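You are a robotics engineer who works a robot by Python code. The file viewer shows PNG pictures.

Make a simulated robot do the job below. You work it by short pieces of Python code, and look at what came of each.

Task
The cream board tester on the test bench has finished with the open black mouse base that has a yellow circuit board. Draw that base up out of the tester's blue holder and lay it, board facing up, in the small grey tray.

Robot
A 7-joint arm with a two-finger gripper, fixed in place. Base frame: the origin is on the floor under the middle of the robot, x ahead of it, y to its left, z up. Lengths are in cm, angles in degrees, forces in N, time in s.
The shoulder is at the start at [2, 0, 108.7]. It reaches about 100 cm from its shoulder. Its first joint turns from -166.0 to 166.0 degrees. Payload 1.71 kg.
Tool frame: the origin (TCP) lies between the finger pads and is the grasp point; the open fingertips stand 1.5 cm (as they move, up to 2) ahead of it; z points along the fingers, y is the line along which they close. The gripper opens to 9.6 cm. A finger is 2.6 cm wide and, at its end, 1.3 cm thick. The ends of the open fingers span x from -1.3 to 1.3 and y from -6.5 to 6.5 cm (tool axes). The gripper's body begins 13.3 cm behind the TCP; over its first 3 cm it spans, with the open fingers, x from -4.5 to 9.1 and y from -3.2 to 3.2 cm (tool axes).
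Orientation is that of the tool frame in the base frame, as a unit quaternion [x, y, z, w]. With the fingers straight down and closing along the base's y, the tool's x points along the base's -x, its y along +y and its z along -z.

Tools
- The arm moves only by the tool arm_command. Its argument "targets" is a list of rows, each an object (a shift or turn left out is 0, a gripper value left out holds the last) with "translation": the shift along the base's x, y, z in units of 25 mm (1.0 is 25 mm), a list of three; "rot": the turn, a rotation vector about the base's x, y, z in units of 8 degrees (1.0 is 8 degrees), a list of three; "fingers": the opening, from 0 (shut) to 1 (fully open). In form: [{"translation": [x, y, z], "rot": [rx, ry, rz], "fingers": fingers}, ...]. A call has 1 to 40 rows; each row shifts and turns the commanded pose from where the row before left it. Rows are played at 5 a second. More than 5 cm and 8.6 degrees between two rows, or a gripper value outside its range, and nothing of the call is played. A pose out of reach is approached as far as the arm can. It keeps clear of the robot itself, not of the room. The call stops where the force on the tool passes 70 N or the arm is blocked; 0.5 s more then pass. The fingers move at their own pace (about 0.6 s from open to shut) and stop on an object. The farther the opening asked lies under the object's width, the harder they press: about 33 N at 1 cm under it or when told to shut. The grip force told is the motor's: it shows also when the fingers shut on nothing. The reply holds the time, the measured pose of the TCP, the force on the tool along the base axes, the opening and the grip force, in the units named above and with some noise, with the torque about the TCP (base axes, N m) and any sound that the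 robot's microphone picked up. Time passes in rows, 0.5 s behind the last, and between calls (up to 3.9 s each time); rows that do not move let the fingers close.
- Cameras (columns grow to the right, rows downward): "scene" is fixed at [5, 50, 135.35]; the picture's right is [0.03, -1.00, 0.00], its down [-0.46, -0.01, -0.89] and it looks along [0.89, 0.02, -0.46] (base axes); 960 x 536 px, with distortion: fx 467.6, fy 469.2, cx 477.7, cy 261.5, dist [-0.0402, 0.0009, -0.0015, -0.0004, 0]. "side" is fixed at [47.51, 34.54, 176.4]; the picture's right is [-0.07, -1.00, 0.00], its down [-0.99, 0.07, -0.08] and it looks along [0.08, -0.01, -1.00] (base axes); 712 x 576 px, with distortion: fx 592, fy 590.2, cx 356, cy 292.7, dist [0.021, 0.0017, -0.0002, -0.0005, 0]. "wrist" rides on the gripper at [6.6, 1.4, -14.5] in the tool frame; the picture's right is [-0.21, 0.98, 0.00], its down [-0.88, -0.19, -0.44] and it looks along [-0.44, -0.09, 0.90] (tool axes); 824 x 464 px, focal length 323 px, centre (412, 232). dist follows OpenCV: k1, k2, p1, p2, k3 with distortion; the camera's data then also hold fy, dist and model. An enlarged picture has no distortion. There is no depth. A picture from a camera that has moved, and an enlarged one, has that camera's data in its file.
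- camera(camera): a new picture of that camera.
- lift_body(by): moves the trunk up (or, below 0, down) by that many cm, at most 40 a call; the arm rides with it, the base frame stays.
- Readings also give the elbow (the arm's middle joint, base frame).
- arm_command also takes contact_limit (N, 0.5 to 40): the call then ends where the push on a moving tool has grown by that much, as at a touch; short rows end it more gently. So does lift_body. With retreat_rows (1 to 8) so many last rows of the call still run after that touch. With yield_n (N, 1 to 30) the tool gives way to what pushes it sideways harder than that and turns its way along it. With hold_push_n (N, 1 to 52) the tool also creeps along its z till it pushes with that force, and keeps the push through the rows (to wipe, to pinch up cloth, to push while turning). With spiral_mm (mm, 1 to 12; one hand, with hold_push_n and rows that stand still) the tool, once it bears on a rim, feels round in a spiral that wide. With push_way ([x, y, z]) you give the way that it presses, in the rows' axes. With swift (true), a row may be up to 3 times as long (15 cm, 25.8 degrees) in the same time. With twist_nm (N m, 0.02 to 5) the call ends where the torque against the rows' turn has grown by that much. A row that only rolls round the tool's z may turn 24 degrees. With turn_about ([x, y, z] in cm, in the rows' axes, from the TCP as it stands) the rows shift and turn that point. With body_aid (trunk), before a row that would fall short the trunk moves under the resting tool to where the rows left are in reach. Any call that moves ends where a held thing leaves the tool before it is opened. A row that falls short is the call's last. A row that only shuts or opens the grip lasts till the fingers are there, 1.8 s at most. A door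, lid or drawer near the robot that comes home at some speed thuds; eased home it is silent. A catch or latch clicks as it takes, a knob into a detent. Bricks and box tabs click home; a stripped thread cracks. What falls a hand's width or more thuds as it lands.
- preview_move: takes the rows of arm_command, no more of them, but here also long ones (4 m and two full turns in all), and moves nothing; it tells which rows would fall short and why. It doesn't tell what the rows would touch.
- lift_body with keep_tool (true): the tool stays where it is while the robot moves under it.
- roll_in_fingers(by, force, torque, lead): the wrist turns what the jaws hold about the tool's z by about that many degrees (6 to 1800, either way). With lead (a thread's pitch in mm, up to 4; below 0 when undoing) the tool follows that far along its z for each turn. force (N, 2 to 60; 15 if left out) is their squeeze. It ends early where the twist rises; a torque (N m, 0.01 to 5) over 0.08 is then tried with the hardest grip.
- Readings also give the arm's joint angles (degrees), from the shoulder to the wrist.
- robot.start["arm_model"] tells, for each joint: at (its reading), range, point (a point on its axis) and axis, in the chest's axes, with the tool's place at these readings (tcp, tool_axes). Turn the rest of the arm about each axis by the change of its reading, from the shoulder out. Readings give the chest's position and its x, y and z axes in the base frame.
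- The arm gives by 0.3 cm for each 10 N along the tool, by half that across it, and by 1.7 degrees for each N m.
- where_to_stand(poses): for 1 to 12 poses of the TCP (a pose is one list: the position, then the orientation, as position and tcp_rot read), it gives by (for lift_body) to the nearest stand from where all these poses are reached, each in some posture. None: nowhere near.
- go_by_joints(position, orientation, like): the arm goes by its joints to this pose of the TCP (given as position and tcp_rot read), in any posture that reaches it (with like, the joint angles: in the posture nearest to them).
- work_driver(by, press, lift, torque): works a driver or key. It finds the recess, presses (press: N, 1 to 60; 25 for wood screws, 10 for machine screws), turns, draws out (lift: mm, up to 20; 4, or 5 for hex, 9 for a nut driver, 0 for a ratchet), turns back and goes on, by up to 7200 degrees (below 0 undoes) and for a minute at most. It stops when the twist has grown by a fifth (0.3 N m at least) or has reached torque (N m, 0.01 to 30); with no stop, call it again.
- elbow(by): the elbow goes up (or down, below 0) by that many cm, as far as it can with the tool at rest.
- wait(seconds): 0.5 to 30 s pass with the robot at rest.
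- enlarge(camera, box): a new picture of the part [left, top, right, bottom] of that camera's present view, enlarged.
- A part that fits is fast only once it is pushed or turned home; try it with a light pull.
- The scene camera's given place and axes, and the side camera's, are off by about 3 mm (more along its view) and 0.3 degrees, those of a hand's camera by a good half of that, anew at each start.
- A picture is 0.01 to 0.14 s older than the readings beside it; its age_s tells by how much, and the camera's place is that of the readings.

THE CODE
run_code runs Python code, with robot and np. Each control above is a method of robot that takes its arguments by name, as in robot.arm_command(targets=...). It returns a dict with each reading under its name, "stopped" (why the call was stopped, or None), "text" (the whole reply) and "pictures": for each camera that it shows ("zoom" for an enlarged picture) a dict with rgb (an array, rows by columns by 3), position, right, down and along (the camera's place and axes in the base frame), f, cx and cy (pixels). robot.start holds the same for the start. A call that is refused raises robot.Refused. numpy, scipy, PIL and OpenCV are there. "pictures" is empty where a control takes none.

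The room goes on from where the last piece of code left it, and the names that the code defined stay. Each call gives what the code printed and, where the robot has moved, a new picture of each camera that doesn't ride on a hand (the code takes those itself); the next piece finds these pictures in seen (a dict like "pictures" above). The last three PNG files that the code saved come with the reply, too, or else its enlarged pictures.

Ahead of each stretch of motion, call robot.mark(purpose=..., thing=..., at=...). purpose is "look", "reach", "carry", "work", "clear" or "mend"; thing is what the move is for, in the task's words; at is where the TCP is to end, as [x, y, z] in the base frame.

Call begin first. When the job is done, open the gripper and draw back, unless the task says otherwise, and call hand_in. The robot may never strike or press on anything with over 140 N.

Request:
begin()

```text
The code runs in /workdir/runs/start0.
time_s: 0.0
position: [59.87, -1.98, 100.79]
tcp_rot: [-0.001, 1.0, 0.001, -0.001]
contact_force: [0.4, -0.9, 0.4]
moment: [0.0, -0.03, -0.02]
grip_width: 9.61
grip_force: 0.0
joint angles: [-2.4, 32.2, -6.8, 87.4, 4.2, 59.8, -5.4]
elbow: [26.84, 0.36, 140.98]
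trunk travel left (down, up): [-16.6, 22.0]
chest position: [1.78, -0.01, 108.73]
chest axes: [[0.9999, 0.0005, -0.0167], [-0.0005, 1.0, 0.0], [0.0167, 0.0, 0.9999]]
at 0 s; pictures: scene, side
```

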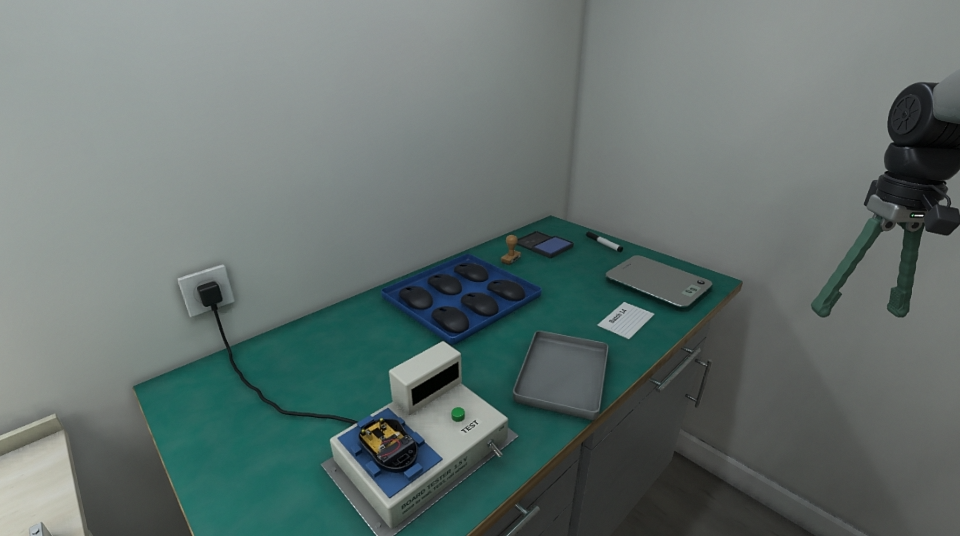

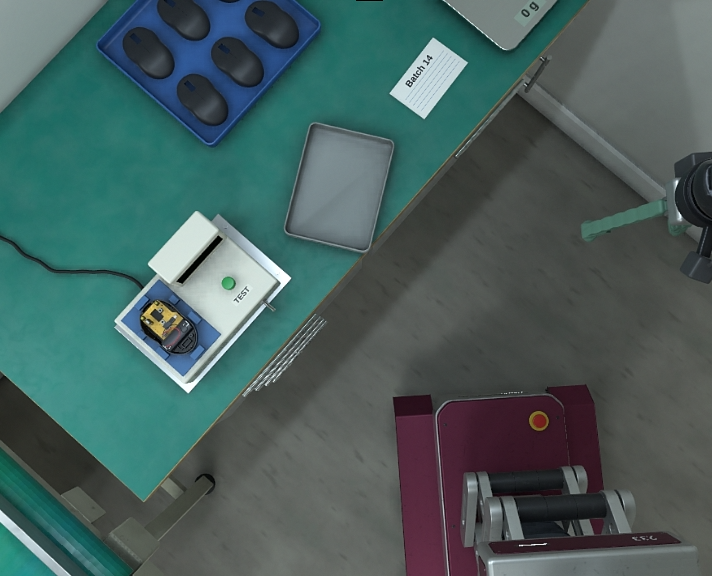

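```python
from PIL import Image
import cv2
print(robot.start.keys())
print(robot.start['arm_model'])
P0=robot.start['pictures']
for k,v in P0.items(): print(k,{a:b for a,b in v.items() if a!='rgb'})
z1=robot.enlarge(camera='scene',box=[330,390,460,500])['pictures']['zoom']
z2=robot.enlarge(camera='side',box=[110,270,230,390])['pictures']['zoom']
z3=robot.enlarge(camera='scene',box=[310,320,630,536])['pictures']['zoom']
for z in (z1,z2,z3): print(z['rgb'].shape,{a:b for a,b in z.items() if a!='rgb'})
Image.fromarray(z1['rgb']).save('z1.png');Image.fromarray(z2['rgb']).save('z2.png');Image.fromarray(z3['rgb']).save('z3.png')
```

```text
dict_keys(['stopped', 'text', 'time_s', 'position', 'tcp_rot', 'contact_force', 'moment', 'grip_width', 'grip_force', 'joint angles', 'elbow', 'trunk travel left (down, up)', 'chest position', 'chest axes', 'pictures', 'arm_model'])
{'at': [-2.44, 32.19, -6.75, 87.39, 4.24, 59.79, -5.41], 'range': [[-164.0, 164.0], [-84.0, 118.0], [-147.0, 147.0], [2.0, 147.0], [-164.0, 164.0], [-115.0, 115.0], [-172.0, 172.0]], 'point': [[0.47, 0.0, -16.89], [0.19, 0.0, 0.05], [6.44, 0.27, 10.37], [24.33, 0.59, 32.48], [35.64, -0.17, 30.73], [55.74, -2.02, 19.82], [55.96, -2.02, 12.82]], 'axis': [[0.0167, 0.0, -0.9999], [-0.0425, 0.9991, -0.0007], [0.5181, 0.0226, 0.855], [0.0582, 0.9964, -0.0617], [0.8761, -0.0806, -0.4754], [0.0934, 0.9956, 0.0034], [0.032, 0.0004, -0.9995]], 'slides': [False, False, False, False, False, False, False], 'tcp': [56.56, -2.01, -5.87], 'tool_axes': [[-0.9995, -0.0009, -0.032], [-0.0009, 1.0, 0.0004], [0.032, 0.0004, -0.9995]]}
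scene {'position': array([  5.  ,  50.  , 135.35]), 'right': array([ 0.0258, -0.9997,  0.    ]), 'down': array([-0.4552, -0.0117, -0.8903]), 'along': array([ 0.89  ,  0.023 , -0.4553]), 'f': 467.6, 'cx': 477.7, 'cy': 261.5, 'fy': 469.2, 'dist': array([-0.0402,  0.0009, -0.0015, -0.0004,  0.    ]), 'model': 'radial', 'age_s': 0.063}
wrist {'position': array([ 53.41,  -0.6 , 115.36]), 'right': array([ 2.042e-01,  9.789e-01, -5.000e-04]), 'down': array([ 0.8772, -0.1828,  0.4438]), 'along': array([ 0.4344, -0.0911, -0.8961]), 'f': 322.8, 'cx': 412.0, 'cy': 232.0, 'age_s': 0.031}
side {'position': array([ 47.51,  34.54, 176.4 ]), 'right': array([-0.0664, -0.9978,  0.    ]), 'down': array([-0.9944,  0.0662, -0.0827]), 'along': array([ 0.0826, -0.0055, -0.9966]), 'f': 592.0, 'cx': 356.0, 'cy': 292.7, 'fy': 590.2, 'dist': array([ 0.021 ,  0.0017, -0.0002, -0.0005,  0.    ]), 'model': 'radial', 'age_s': 0.101}
(538, 960, 3) {'position': array([  5.  ,  50.  , 135.35]), 'right': array([ 0.0258, -0.9997,  0.    ]), 'down': array([-0.4552, -0.0117, -0.8903]), 'along': array([ 0.89  ,  0.023 , -0.4553]), 'f': 2220.7, 'cx': 878.4, 'cy': -610.8, 'age_s': 0.063}
(577, 712, 3) {'position': array([ 47.51,  34.54, 176.4 ]), 'right': array([-0.0664, -0.9978,  0.    ]), 'down': array([-0.9944,  0.0662, -0.0827]), 'along': array([ 0.0826, -0.0055, -0.9966]), 'f': 2845.4, 'cx': 1246.8, 'cy': 109.0, 'age_s': 0.101}
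(538, 960, 3) {'position': array([  5.  ,  50.  , 135.35]), 'right': array([ 0.0258, -0.9997,  0.    ]), 'down': array([-0.4552, -0.0117, -0.8903]), 'along': array([ 0.89  ,  0.023 , -0.4553]), 'f': 1135.2, 'cx': 498.8, 'cy': -141.7, 'age_s': 0.063}
at 0 s; pictures: z1.png, z2.png, z3.png
```

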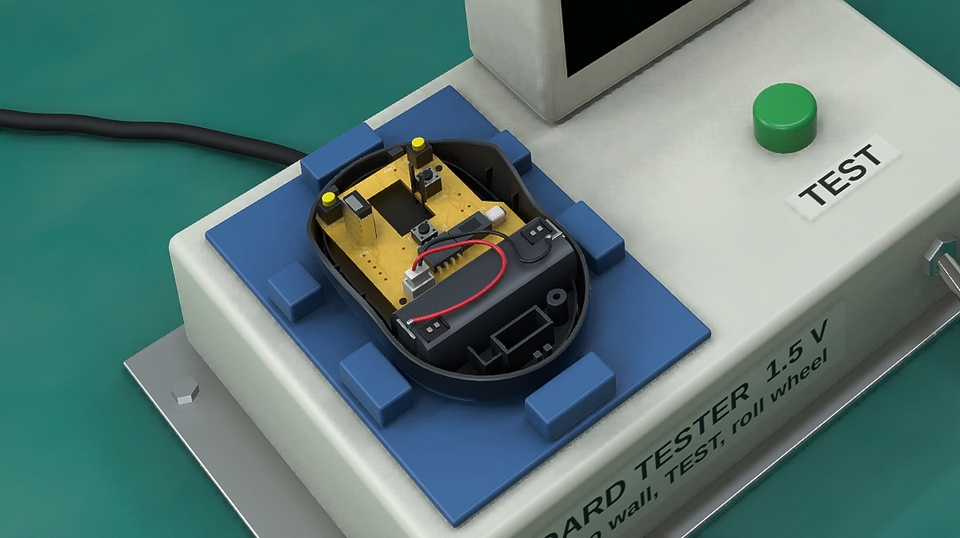

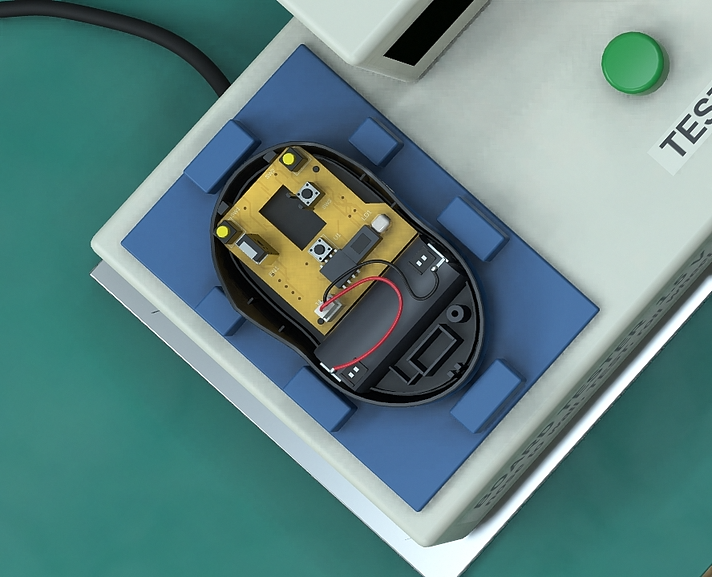

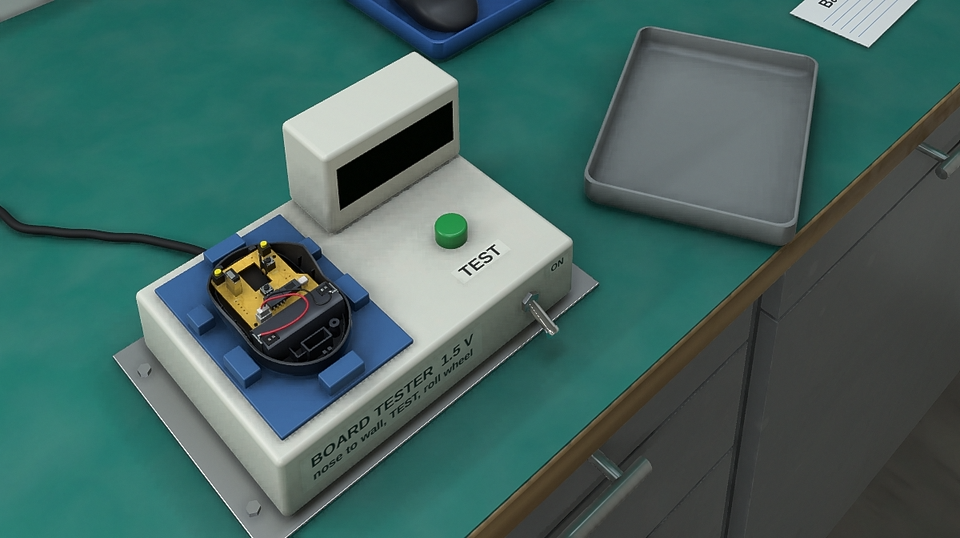

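```python
from scipy.spatial.transform import Rotation as R
np.set_printoptions(precision=2,suppress=True)
def ray(c,uv):
    x=(uv[0]-c['cx'])/c['f']; y=(uv[1]-c['cy'])/c.get('fy',c['f'])
    if 'dist' in c:
        K=np.array([[c['f'],0,c['cx']],[0,c['fy'],c['cy']],[0,0,1]])
        x,y=cv2.undistortPoints(np.array([[uv]],float),K,np.array(c['dist']))[0,0]
    d=x*np.array(c['right'])+y*np.array(c['down'])+np.array(c['along'])
    return np.array(c['position']),d/np.linalg.norm(d)
def tri(*obs):
    A=np.zeros((3,3));b=np.zeros(3);rs=[]
    for c,uv in obs:
        o,d=ray(c,uv);M=np.eye(3)-np.outer(d,d);A+=M;b+=M@o;rs.append((o,M))
    p=np.linalg.solve(A,b)
    return p,[round(float(np.linalg.norm(M@(p-o))),2) for o,M in rs]
def onz(c,uv,z):
    o,d=ray(c,uv);return o+d*(z-o[2])/d[2]
def proj(c,p):
    q=np.array(p)-c['position'];x=q@c['right']/(q@c['along']);y=q@c['down']/(q@c['along'])
    if 'dist' in c:
        K=np.array([[c['f'],0,c['cx']],[0,c['fy'],c['cy']],[0,0,1]])
        return cv2.projectPoints(np.array([[x,y,1.]]),np.zeros(3),np.zeros(3),K,np.array(c['dist']))[0][0,0]
    return np.array([c['cx']+c['f']*x,c['cy']+c['f']*y])
pts={'plFL':((206,235),(121,243)),'plFR':((450,85),(303,43)),'plNR':((711,331),(599,309)),'plNL':((455,520),(419,510)),
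'yL':((328,198),(222,232)),'yR':((418,143),(289,158)),'green':((785,103),(632,61)),'boss':((556,296),(457,313)),'sw1':((424,228),(320,249)),'sw2':((429,175),(307,193))}
T={}
for k,(a,b) in pts.items():
    T[k],e=tri((z1,a),(z2,b));print(k,T[k],e)
z4=robot.enlarge(camera='side',box=[260,110,420,260])['pictures']['zoom']
z5=robot.enlarge(camera='scene',box=[500,320,620,425])['pictures']['zoom']
Image.fromarray(z4['rgb']).save('z4.png');Image.fromarray(z5['rgb']).save('z5.png');Image.fromarray(P0['wrist']['rgb']).save('w0.png')
```

```text
plFL [53.42 71.94 81.08] [0.01, 0.01]
plFR [59.74 65.6  81.2 ] [0.05, 0.05]
plNR [50.15 56.05 81.23] [0.02, 0.02]
plNL [43.9  62.34 81.23] [0.03, 0.03]
yL [53.46 67.98 82.71] [0.02, 0.02]
yR [55.76 65.7  82.68] [0.03, 0.03]
green [58.29 54.37 82.13] [0.03, 0.03]
boss [50.31 60.51 82.36] [0.06, 0.06]
sw1 [52.71 64.91 82.36] [0.03, 0.03]
sw2 [54.57 65.15 82.59] [0.0, 0.0]
at 0 s; pictures: z4.png, z5.png, w0.png
```

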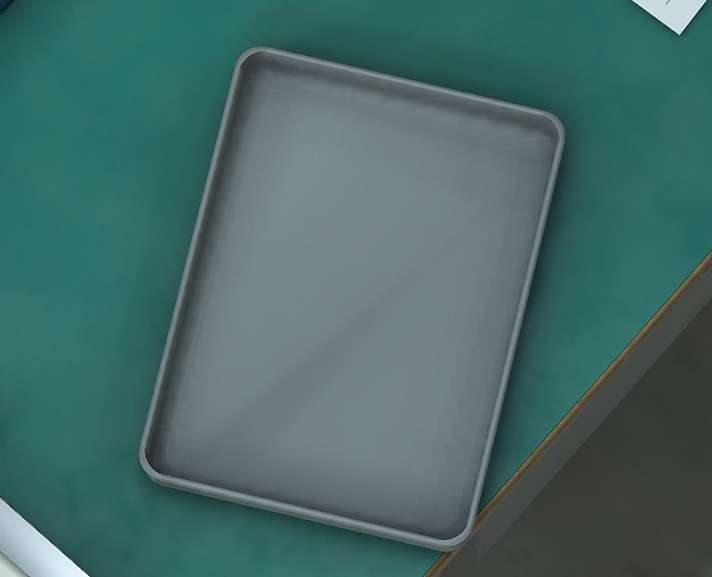

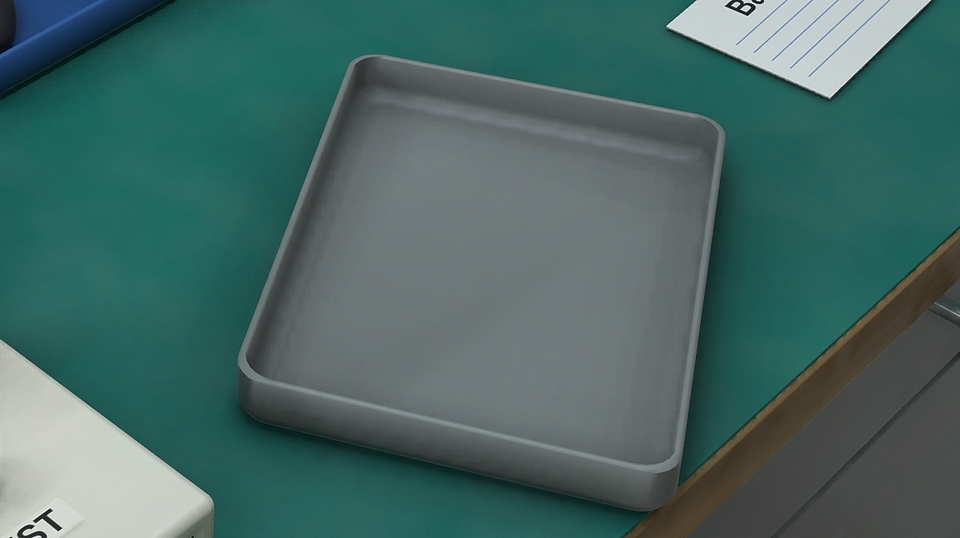

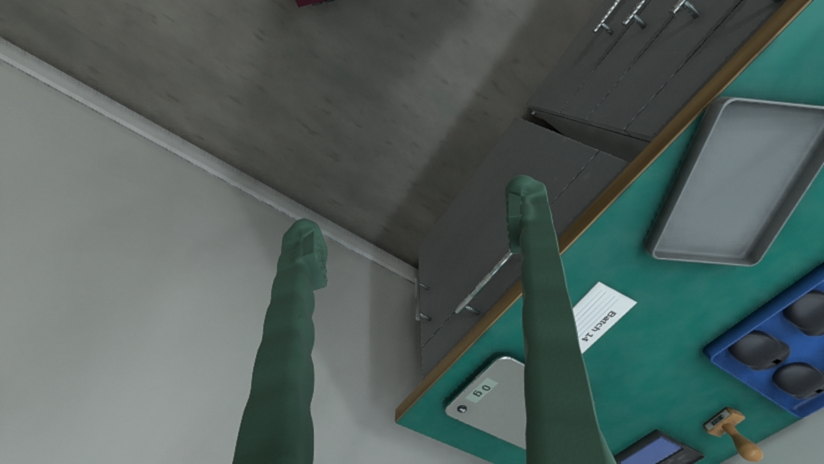

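```python
for k,(a,b) in {'tFL':((358,58),(246,51)),'tFR':((719,122),(558,118)),'tNR':((671,467),(463,542)),'tNL':((244,371),(145,472)),'card':((830,98),(679,35))}.items():
    T[k],e=tri((z5,a),(z4,b));print(k,T[k],e)
z6=robot.enlarge(camera='scene',box=[345,408,435,482])['pictures']['zoom']
z7=robot.enlarge(camera='side',box=[128,287,212,368])['pictures']['zoom']
Image.fromarray(z6['rgb']).resize((1920,1076),Image.LANCZOS).save('z6.png');Image.fromarray(z7['rgb']).resize((1424,1154),Image.LANCZOS).save('z7.png')
print(z6['rgb'].shape,z7['rgb'].shape)
```

```text
tFL [85.11 39.74 78.2 ] [0.09, 0.09]
tFR [81.08 26.04 78.31] [0.04, 0.04]
tNR [62.53 31.6  78.38] [0.05, 0.05]
tNL [66.51 45.24 78.45] [0.08, 0.08]
card [85.2  20.26 76.51] [0.05, 0.05]
(538, 960, 3) (577, 712, 3)
at 0 s; pictures: z6.png, z7.png
```

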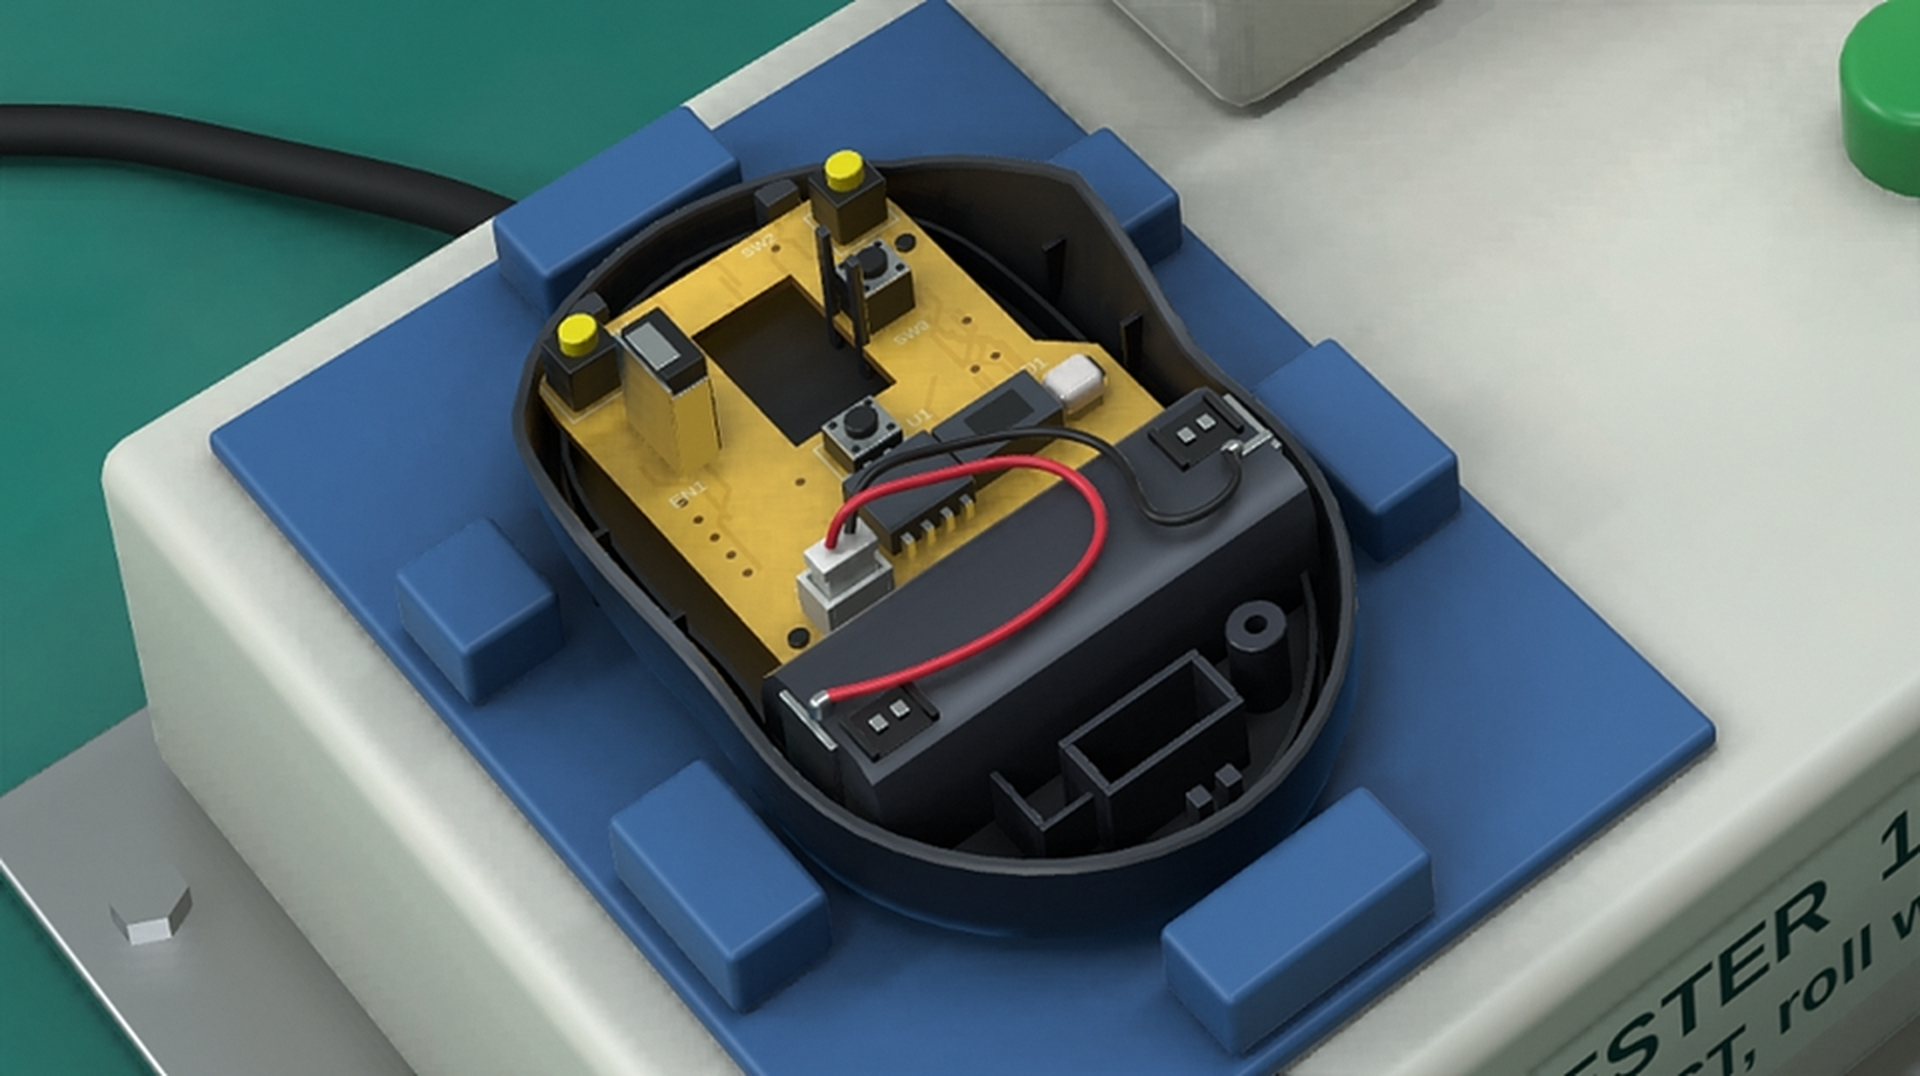

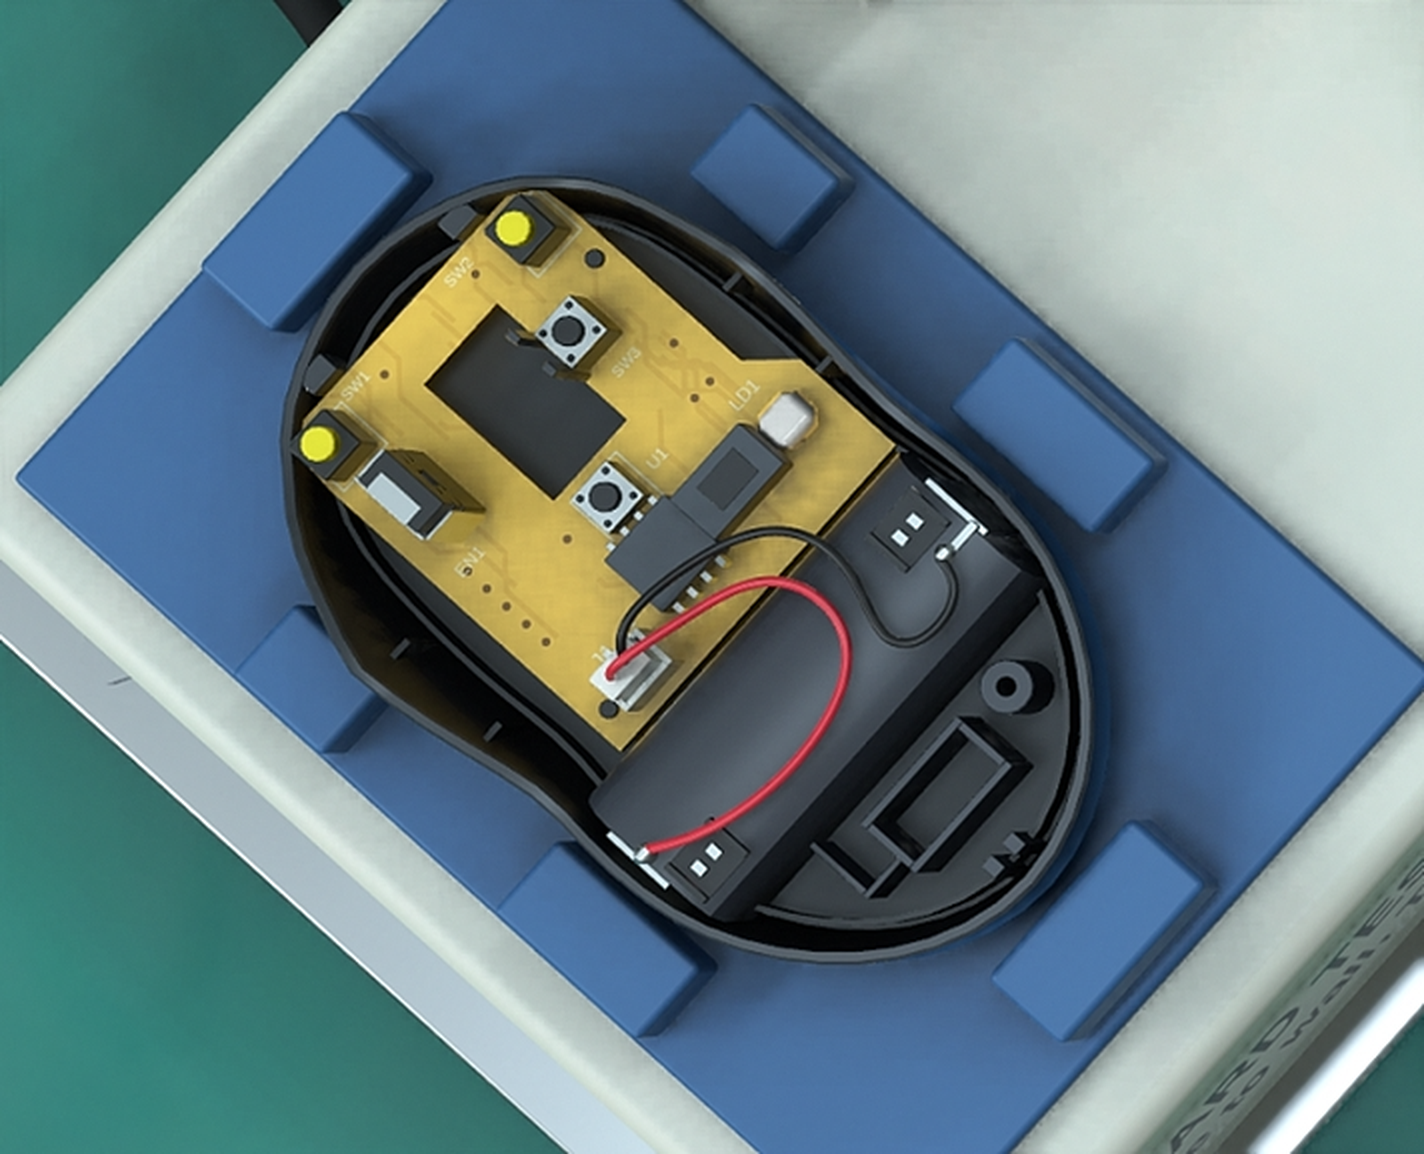

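```python
C=(T['plFL']+T['plFR']+T['plNR']+T['plNL'])/4
u=(T['plFL']+T['plFR']-T['plNR']-T['plNL']);u[2]=0;u/=np.linalg.norm(u);v=np.array([-u[1],u[0],0])
print(C,u,np.degrees(np.arctan2(u[1],u[0])))
def loc(p): return np.array([(p-C)@u,(p-C)@v,p[2]])
h=lambda a:((a[0]+.5)/2-.5,(a[1]+.5)/2-.5)
pp={'LFblk near-out':((470,646),(322,750)),'LFblk far-out':((398,574),(236,672)),'LRblk far-out':((610,822),(498,909)),'LRblk far-in':((699,760),(558,843)),'LRblk near-out':((735,958),(642,1035)),
'RRblk far-out':((1331,339),(1014,338)),'RRblk near-out':((1456,455),(1152,460)),'RRblk near-in':((1380,512),(1096,528)),'RFblk far-out':((1108,127),(750,104)),'RFblk near-out':((1179,195),(838,180)),
'tailblk a':((1363,787),(1131,822)),'tailblk b':((1162,932),(993,976)),'noseblk a':((493,219),(203,266)),'noseblk b':((685,106),(343,112)),'noseblk c':((545,277),(272,328)),
'peakR':((1076,175),(724,252)),'ribR1':((1054,243),(733,282)),'ribR2':((1131,318),(824,363)),'redend':((820,700),(641,853)),'blkend':((1232,449),(944,552)),'enc':((652,346),(393,498))}
for k,(a,b) in pp.items():
    p,e=tri((z6,h(a)),(z7,h(b)));print(k,loc(p),e)
# display housing
for k,(a,b) in {'dispTopNL':((329,162),(168,284)),'dispTopFL':((284,123),(148,264)),'dispTopNR':((458,82),(219,231))}.items():
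    p,e=tri((z3,a),(P0['side'],b));print(k,loc(p),e)
# rim by epipolar matching
rimS_R=[(900,160),(1000,163),(1076,175),(1110,220),(1150,285),(1190,342),(1240,392),(1290,440),(1330,500),(1350,580),(1340,670),(1300,745),(1230,815),(1130,858),(1020,867),(920,853),(840,815),(780,765),(720,685),(660,620),(600,560),(550,495),(522,430),(530,360)]
rimT=[(540,180),(600,186),(660,210),(724,252),(790,315),(850,378),(920,435),(990,495),(1050,570),(1085,660),(1085,760),(1055,850),(990,918),(900,953),(820,958),(740,943),(670,908),(610,855),(550,797),(490,760),(420,718),(358,675),(320,605),(292,530),(285,450),(300,360)]
def dens(L,n=30): 
    L=np.array(L,float);return np.vstack([np.linspace(L[i],L[i+1],n) for i in range(len(L)-1)])
DT=dens(rimT)
for a in rimS_R:
    best=None
    for b in DT:
        p,_=tri((z6,h(a)),(z7,h(b)))
        if 81.5<p[2]<84.5:
            e=np.linalg.norm(proj(z7,p)-h(b))
            if best is None or e<best[0]: best=(e,p)
    if best: print(a,loc(best[1]),round(best[0],1))
```

```text
[51.8  63.98 81.18] [0.71 0.71 0.  ] 45.07602941998209
LFblk near-out [ 1.83  4.23 82.07] [0.01, 0.01]
LFblk far-out [ 3.18  4.26 81.96] [0.02, 0.02]
LRblk far-out [-0.81  4.28 81.94] [0.02, 0.02]
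LRblk far-in [-0.82  3.29 81.98] [0.03, 0.03]
LRblk near-out [-2.97  4.24 81.98] [0.03, 0.03]
RRblk far-out [-0.86 -4.23 82.04] [0.02, 0.02]
RRblk near-out [-2.95 -4.24 82.04] [0.02, 0.02]
RRblk near-in [-2.98 -3.26 82.02] [0.02, 0.02]
RFblk far-out [ 3.13 -4.24 82.07] [0.01, 0.01]
RFblk near-out [ 1.82 -4.24 82.04] [0.02, 0.02]
tailblk a [-5.51 -1.12 82.05] [0.0, 0.0]
tailblk b [-5.47  1.19 81.97] [0.02, 0.02]
noseblk a [ 6.56  1.17 82.01] [0.04, 0.04]
noseblk b [ 6.54 -1.14 82.02] [0.03, 0.03]
noseblk c [ 5.51  1.18 81.98] [0.04, 0.04]
peakR [ 1.88 -3.02 83.18] [0.03, 0.03]
ribR1 [ 1.82 -2.69 82.47] [0.02, 0.02]
ribR2 [ 0.44 -2.69 82.46] [0.02, 0.02]
redend [-1.87  2.51 83.08] [0.0, 0.0]
blkend [-2.14 -2.13 83.09] [0.01, 0.01]
enc [ 2.81  1.41 83.27] [0.03, 0.03]
dispTopNL [ 3.02 -5.84 87.29] [0.25, 0.25]
dispTopFL [ 7.53 -5.94 87.41] [0.03, 0.03]
dispTopNR [  2.9  -16.7   87.45] [0.06, 0.06]
(900, 160) [ 4.05 -2.24 82.31] 0.3
(1000, 163) [ 2.94 -2.79 82.71] 0.3
(1076, 175) [ 1.79 -3.   83.25] 0.4
(1110, 220) [ 1.15 -2.96 83.12] 0.3
(1150, 285) [ 0.35 -2.87 82.88] 0.4
(1190, 342) [-0.38 -2.83 82.68] 0.4
(1240, 392) [-1.21 -2.85 82.61] 0.3
(1290, 440) [-2.07 -2.85 82.61] 0.4
(1330, 500) [-2.91 -2.7  82.57] 0.4
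(1350, 580) [-3.77 -2.3  82.48] 0.3
(1340, 670) [-4.78 -1.44 82.77] 0.3
(1300, 745) [-5.01 -0.77 82.48] 0.3
(1230, 815) [-5.13  0.14 82.39] 0.3
(1130, 858) [-4.87  1.12 82.4 ] 0.5
(1020, 867) [-4.26  1.94 82.43] 0.3
(920, 853) [-3.46  2.52 82.39] 0.4
(840, 815) [-2.6   2.83 82.41] 0.4
(780, 765) [-1.67  2.91 82.35] 0.3
(720, 685) [-0.54  2.86 82.43] 0.3
(660, 620) [ 0.33  2.96 82.69] 0.4
(600, 560) [ 1.17  3.08 82.9 ] 0.4
(550, 495) [ 2.16  3.04 82.96] 0.3
(522, 430) [ 3.49  2.63 82.48] 0.3
(530, 360) [ 4.36  2.01 82.3 ] 1.2
at 0 s; pictures: none, as the robot has not moved
```

```python
z8=robot.enlarge(camera='scene',box=[795,250,935,330])['pictures']['zoom']
z9=robot.enlarge(camera='side',box=[570,140,712,290])['pictures']['zoom']
z10=robot.enlarge(camera='wrist',box=[260,150,580,330])['pictures']['zoom']
for n,z in (('z8',z8),('z9',z9),('z10',z10)): Image.fromarray(z['rgb']).save(n+'.png')
```

```text
at 0 s; pictures: z8.png, z9.png, z10.png
```

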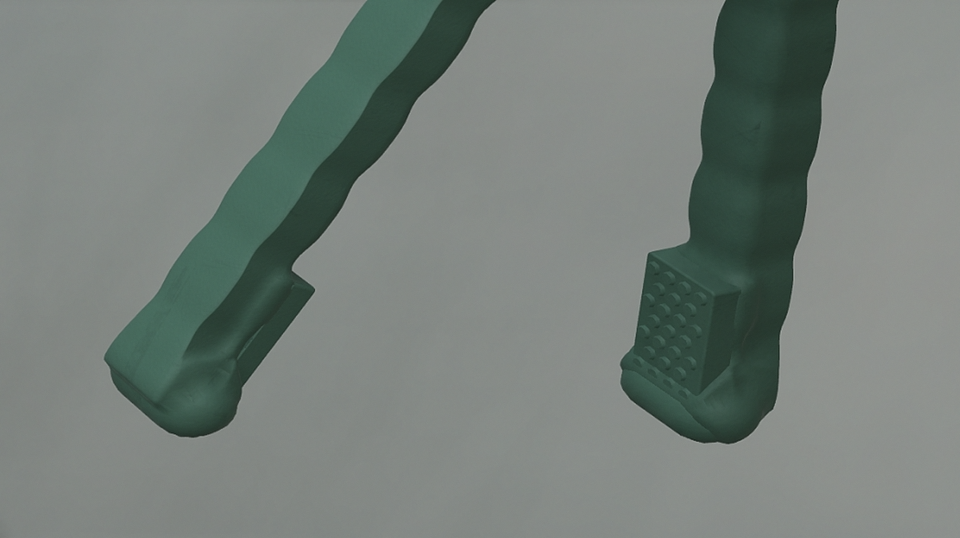

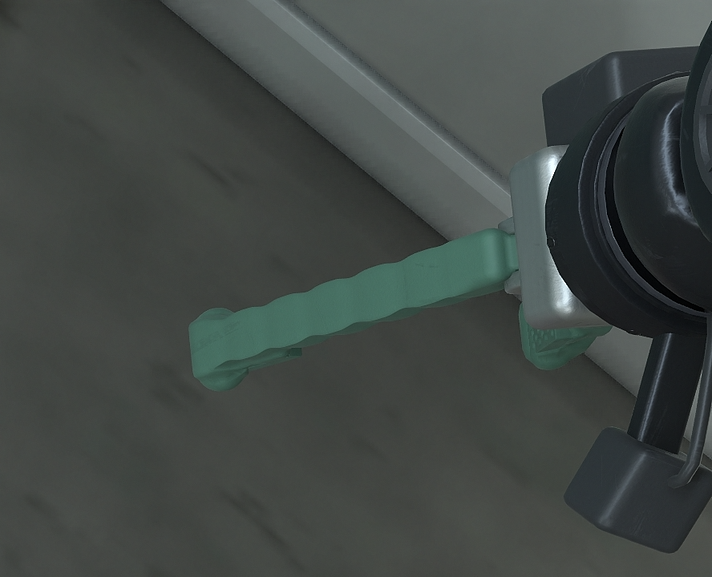

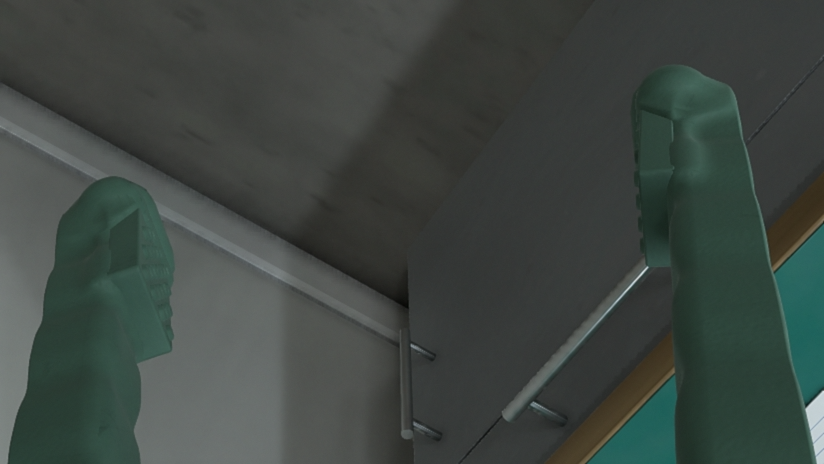

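```python
s=robot.start
Rt=R.from_quat(s['tcp_rot']);pt=np.array(s['position'])
for k,(a,b) in {'topnear':((715,294),(137,268)),'botnear':((698,392),(139,208)),'topfar':((650,253),(171,350)),'topnear back':((739,290),(110,274))}.items():
    p,e=tri((z8,a),(z10,b));print(k,Rt.inv().apply(p-pt),e)
p,e=tri((z8,(730,415)),(z10,(108,203)));print('ball',Rt.inv().apply(p-pt),e)
def yawq(a): return R.from_euler('z',a,degrees=True)*R.from_quat([0,1,0,0])
G=C+0.5*u
trayC=(T['tFL']+T['tFR']+T['tNR']+T['tNL'])/4
tu=T['tFL']+T['tFR']-T['tNR']-T['tNL'];tyaw=np.degrees(np.arctan2(tu[1],tu[0]));print(G,trayC,tyaw)
print(robot.where_to_stand(poses=[[G[0],G[1],83.3,*yawq(45).as_quat()],[G[0],G[1],95,*yawq(45).as_quat()],[trayC[0],trayC[1],79,*yawq(tyaw).as_quat()],[trayC[0],trayC[1],92,*yawq(tyaw).as_quat()]]))
def mkrows(p0,R0,ps,Rs,fs=None):
    rows=[];p=np.array(p0,float);Rr=R0
    for i,(q,Q) in enumerate(zip(ps,Rs)):
        r={'translation':((np.array(q)-p)/2.5).tolist(),'rot':((Q*Rr.inv()).as_rotvec(degrees=True)/8).tolist()}
        if fs is not None: r['fingers']=float(fs[i])
        rows.append(r);p=np.array(q,float);Rr=Q
    return rows
rows=mkrows(pt,Rt,[[G[0],G[1],97],[G[0],G[1],83.3],[G[0],G[1],92],[trayC[0],trayC[1],92],[trayC[0],trayC[1],79]],[yawq(45)]*3+[yawq(tyaw)]*2)
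print(robot.preview_move(targets=rows)['text'])
```

```text
topnear [ 0.55 -4.33 -2.49] [0.13, 0.13]
botnear [ 0.59 -4.98 -0.05] [0.12, 0.12]
topfar [-1.13 -4.28 -2.53] [0.13, 0.13]
topnear back [ 0.59 -4.75 -2.61] [0.13, 0.13]
ball [ 0.62 -5.82  0.5 ] [0.16, 0.16]
[52.16 64.33 81.18] [73.81 35.65 78.34] -16.577681715548856
{'stopped': None, 'text': 'by: None', 'by': None, 'pictures': {}}
would fall short: row 1, 2, 3, 4, 5 (row 1: the arm is stretched; short by 12.6 cm and 8.0 degrees; no clear posture reaches the last pose from here; it does with the tool turned by [14.0, -26.0, 0.0] degrees about the base axes; with body_aid the robot looks for a place from which the rows are in reach)
at 0 s; pictures: scene, side
```

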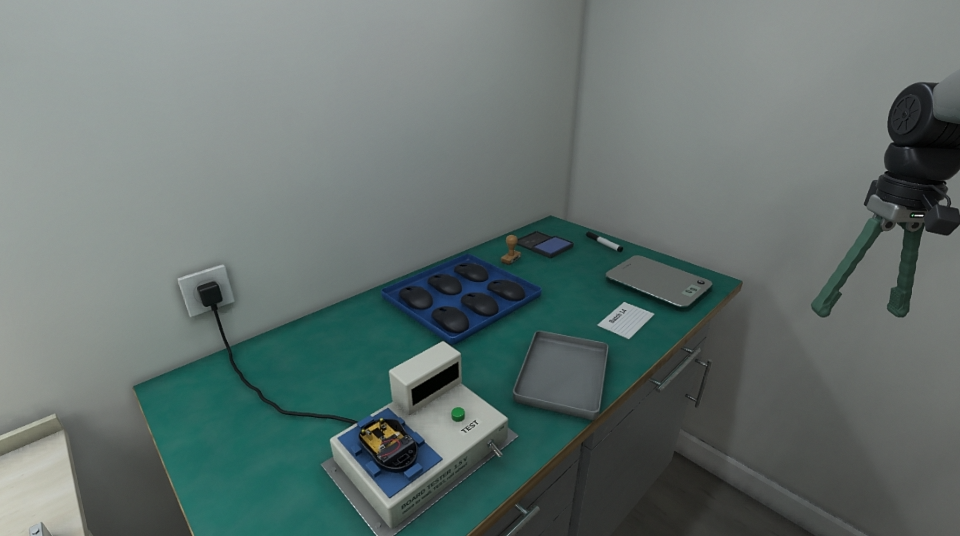

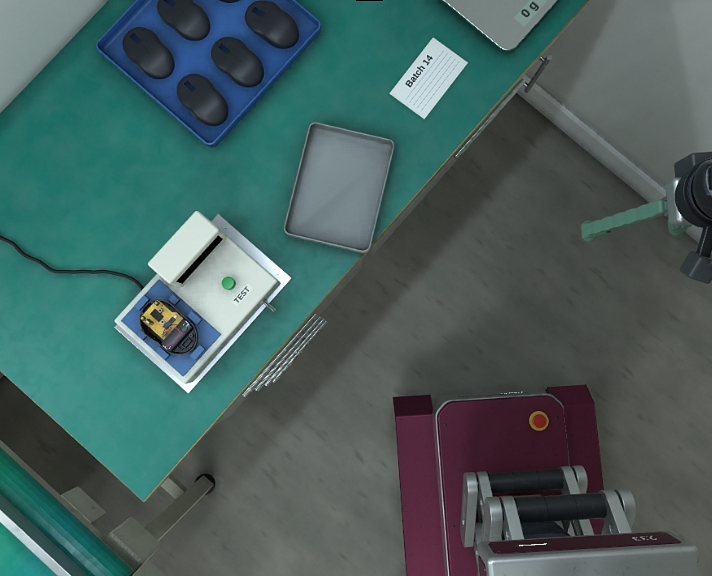

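```python
from scipy.spatial.transform import Slerp
def ori(yaw,tilt): return R.from_euler('z',yaw,degrees=True)*R.from_euler('y',-tilt,degrees=True)*R.from_quat([0,1,0,0])
G=C+0.3*u;G[2]=83.5
for tilt in (20,23,25,28):
    Rg=ori(45,tilt);pre=G-6.5*Rg.apply([0,0,1])
    rows=mkrows(pt,Rt,[pre,G,G+[0,0,9],[trayC[0],trayC[1],90],[trayC[0],trayC[1],79]],[Rg]*3+[ori(15,tilt)]*2)
    print(tilt,robot.preview_move(targets=rows)['text'])
```

```text
20 every row is in reach
23 every row is in reach
25 every row is in reach
28 every row is in reach
at 0 s; pictures: scene, side
```

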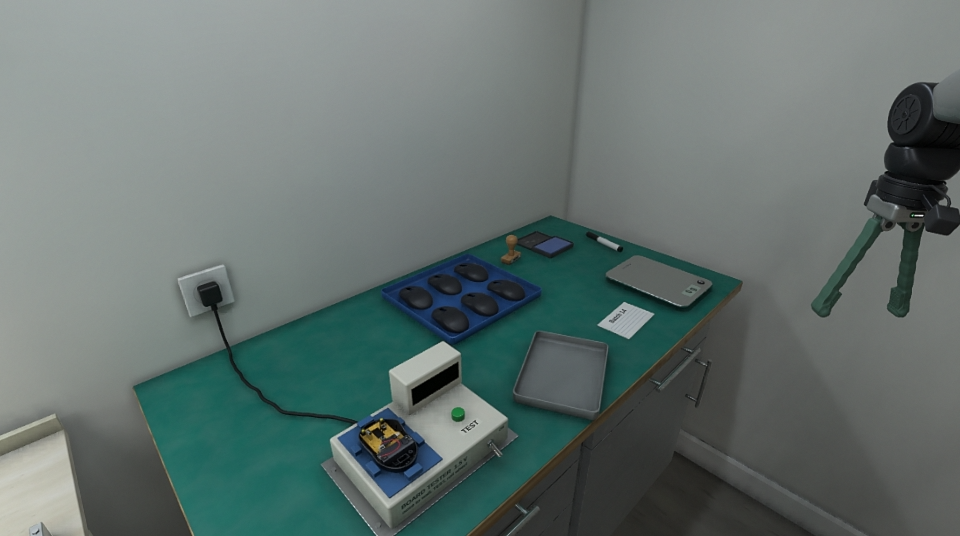

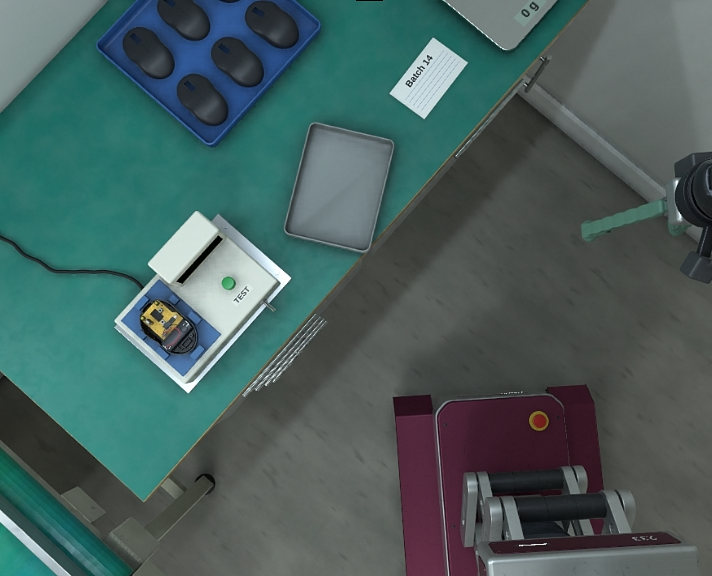

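```python
TILT=22
Rg=ori(45,TILT);zt=Rg.apply([0,0,1]);pre=G-5.0*zt
def bez(P,t):
    P=[np.array(p,float) for p in P]
    while len(P)>1: P=[(1-t)*a+t*b for a,b in zip(P[:-1],P[1:])]
    return P[0]
def path(P,n):
    ts=np.linspace(0,1,400);D=np.array([bez(P,t) for t in ts]);L=np.r_[0,np.cumsum(np.linalg.norm(np.diff(D,axis=0),axis=1))]
    x=np.arange(1,n+1)/n;ss=3*x**2-2*x**3
    return [np.array([np.interp(q*L[-1],L,D[:,k]) for k in range(3)]) for q in ss],ss
ps,ss=path([pt,[56,28,99],pre-9*zt,pre],24)
sl=Slerp([0,1],R.concatenate([Rt,Rg]))
rows=mkrows(pt,Rt,ps,[sl(min(1,q)) for q in ss],[1+(0.78-1)*q for q in ss])
print(robot.preview_move(targets=rows)['text'])
robot.mark(purpose='reach',thing='open black mouse base',at=pre.tolist())
r=robot.arm_command(targets=rows);print(r['text'],pre,Rg.as_quat())
cmdP,cmdR=pre.copy(),Rg
w1=robot.camera(camera='wrist')['pictures']['wrist']
wz=robot.enlarge(camera='wrist',box=[250,70,590,300])['pictures']['zoom']
sz=robot.enlarge(camera='scene',box=[325,370,465,500])['pictures']['zoom']
for n,z in (('w1',w1),('wz',wz),('sz',sz)): Image.fromarray(z['rgb']).resize((z['rgb'].shape[1]*2,z['rgb'].shape[0]*2),Image.LANCZOS).save(n+'.png')
```

```text
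every row is in reach
time_s: 6.0
position: [50.57, 62.72, 88.21]
tcp_rot: [-0.374, 0.907, 0.072, 0.179]
contact_force: [-0.1, 0.3, 0.0]
moment: [0.01, -0.04, -0.01]
grip_width: 7.51
grip_force: 0.1
joint angles: [-53.7, 60.8, 1.9, 56.8, -9.4, 40.3, 15.3]
elbow: [23.71, 29.87, 124.86]
joints allow a turn about the tool's z of: [180.0, -210.0]
trunk travel left (down, up): [-16.6, 22.0]
chest position: [1.76, -0.01, 108.73]
chest axes: [[0.9999, 0.0, -0.0164], [0.0, 1.0, 0.0], [0.0164, 0.0, 0.9999]] [50.69 62.87 88.14] [-0.38  0.91  0.07  0.18]
at 6 s; pictures: scene, side, w1.png, wz.png, sz.png
```

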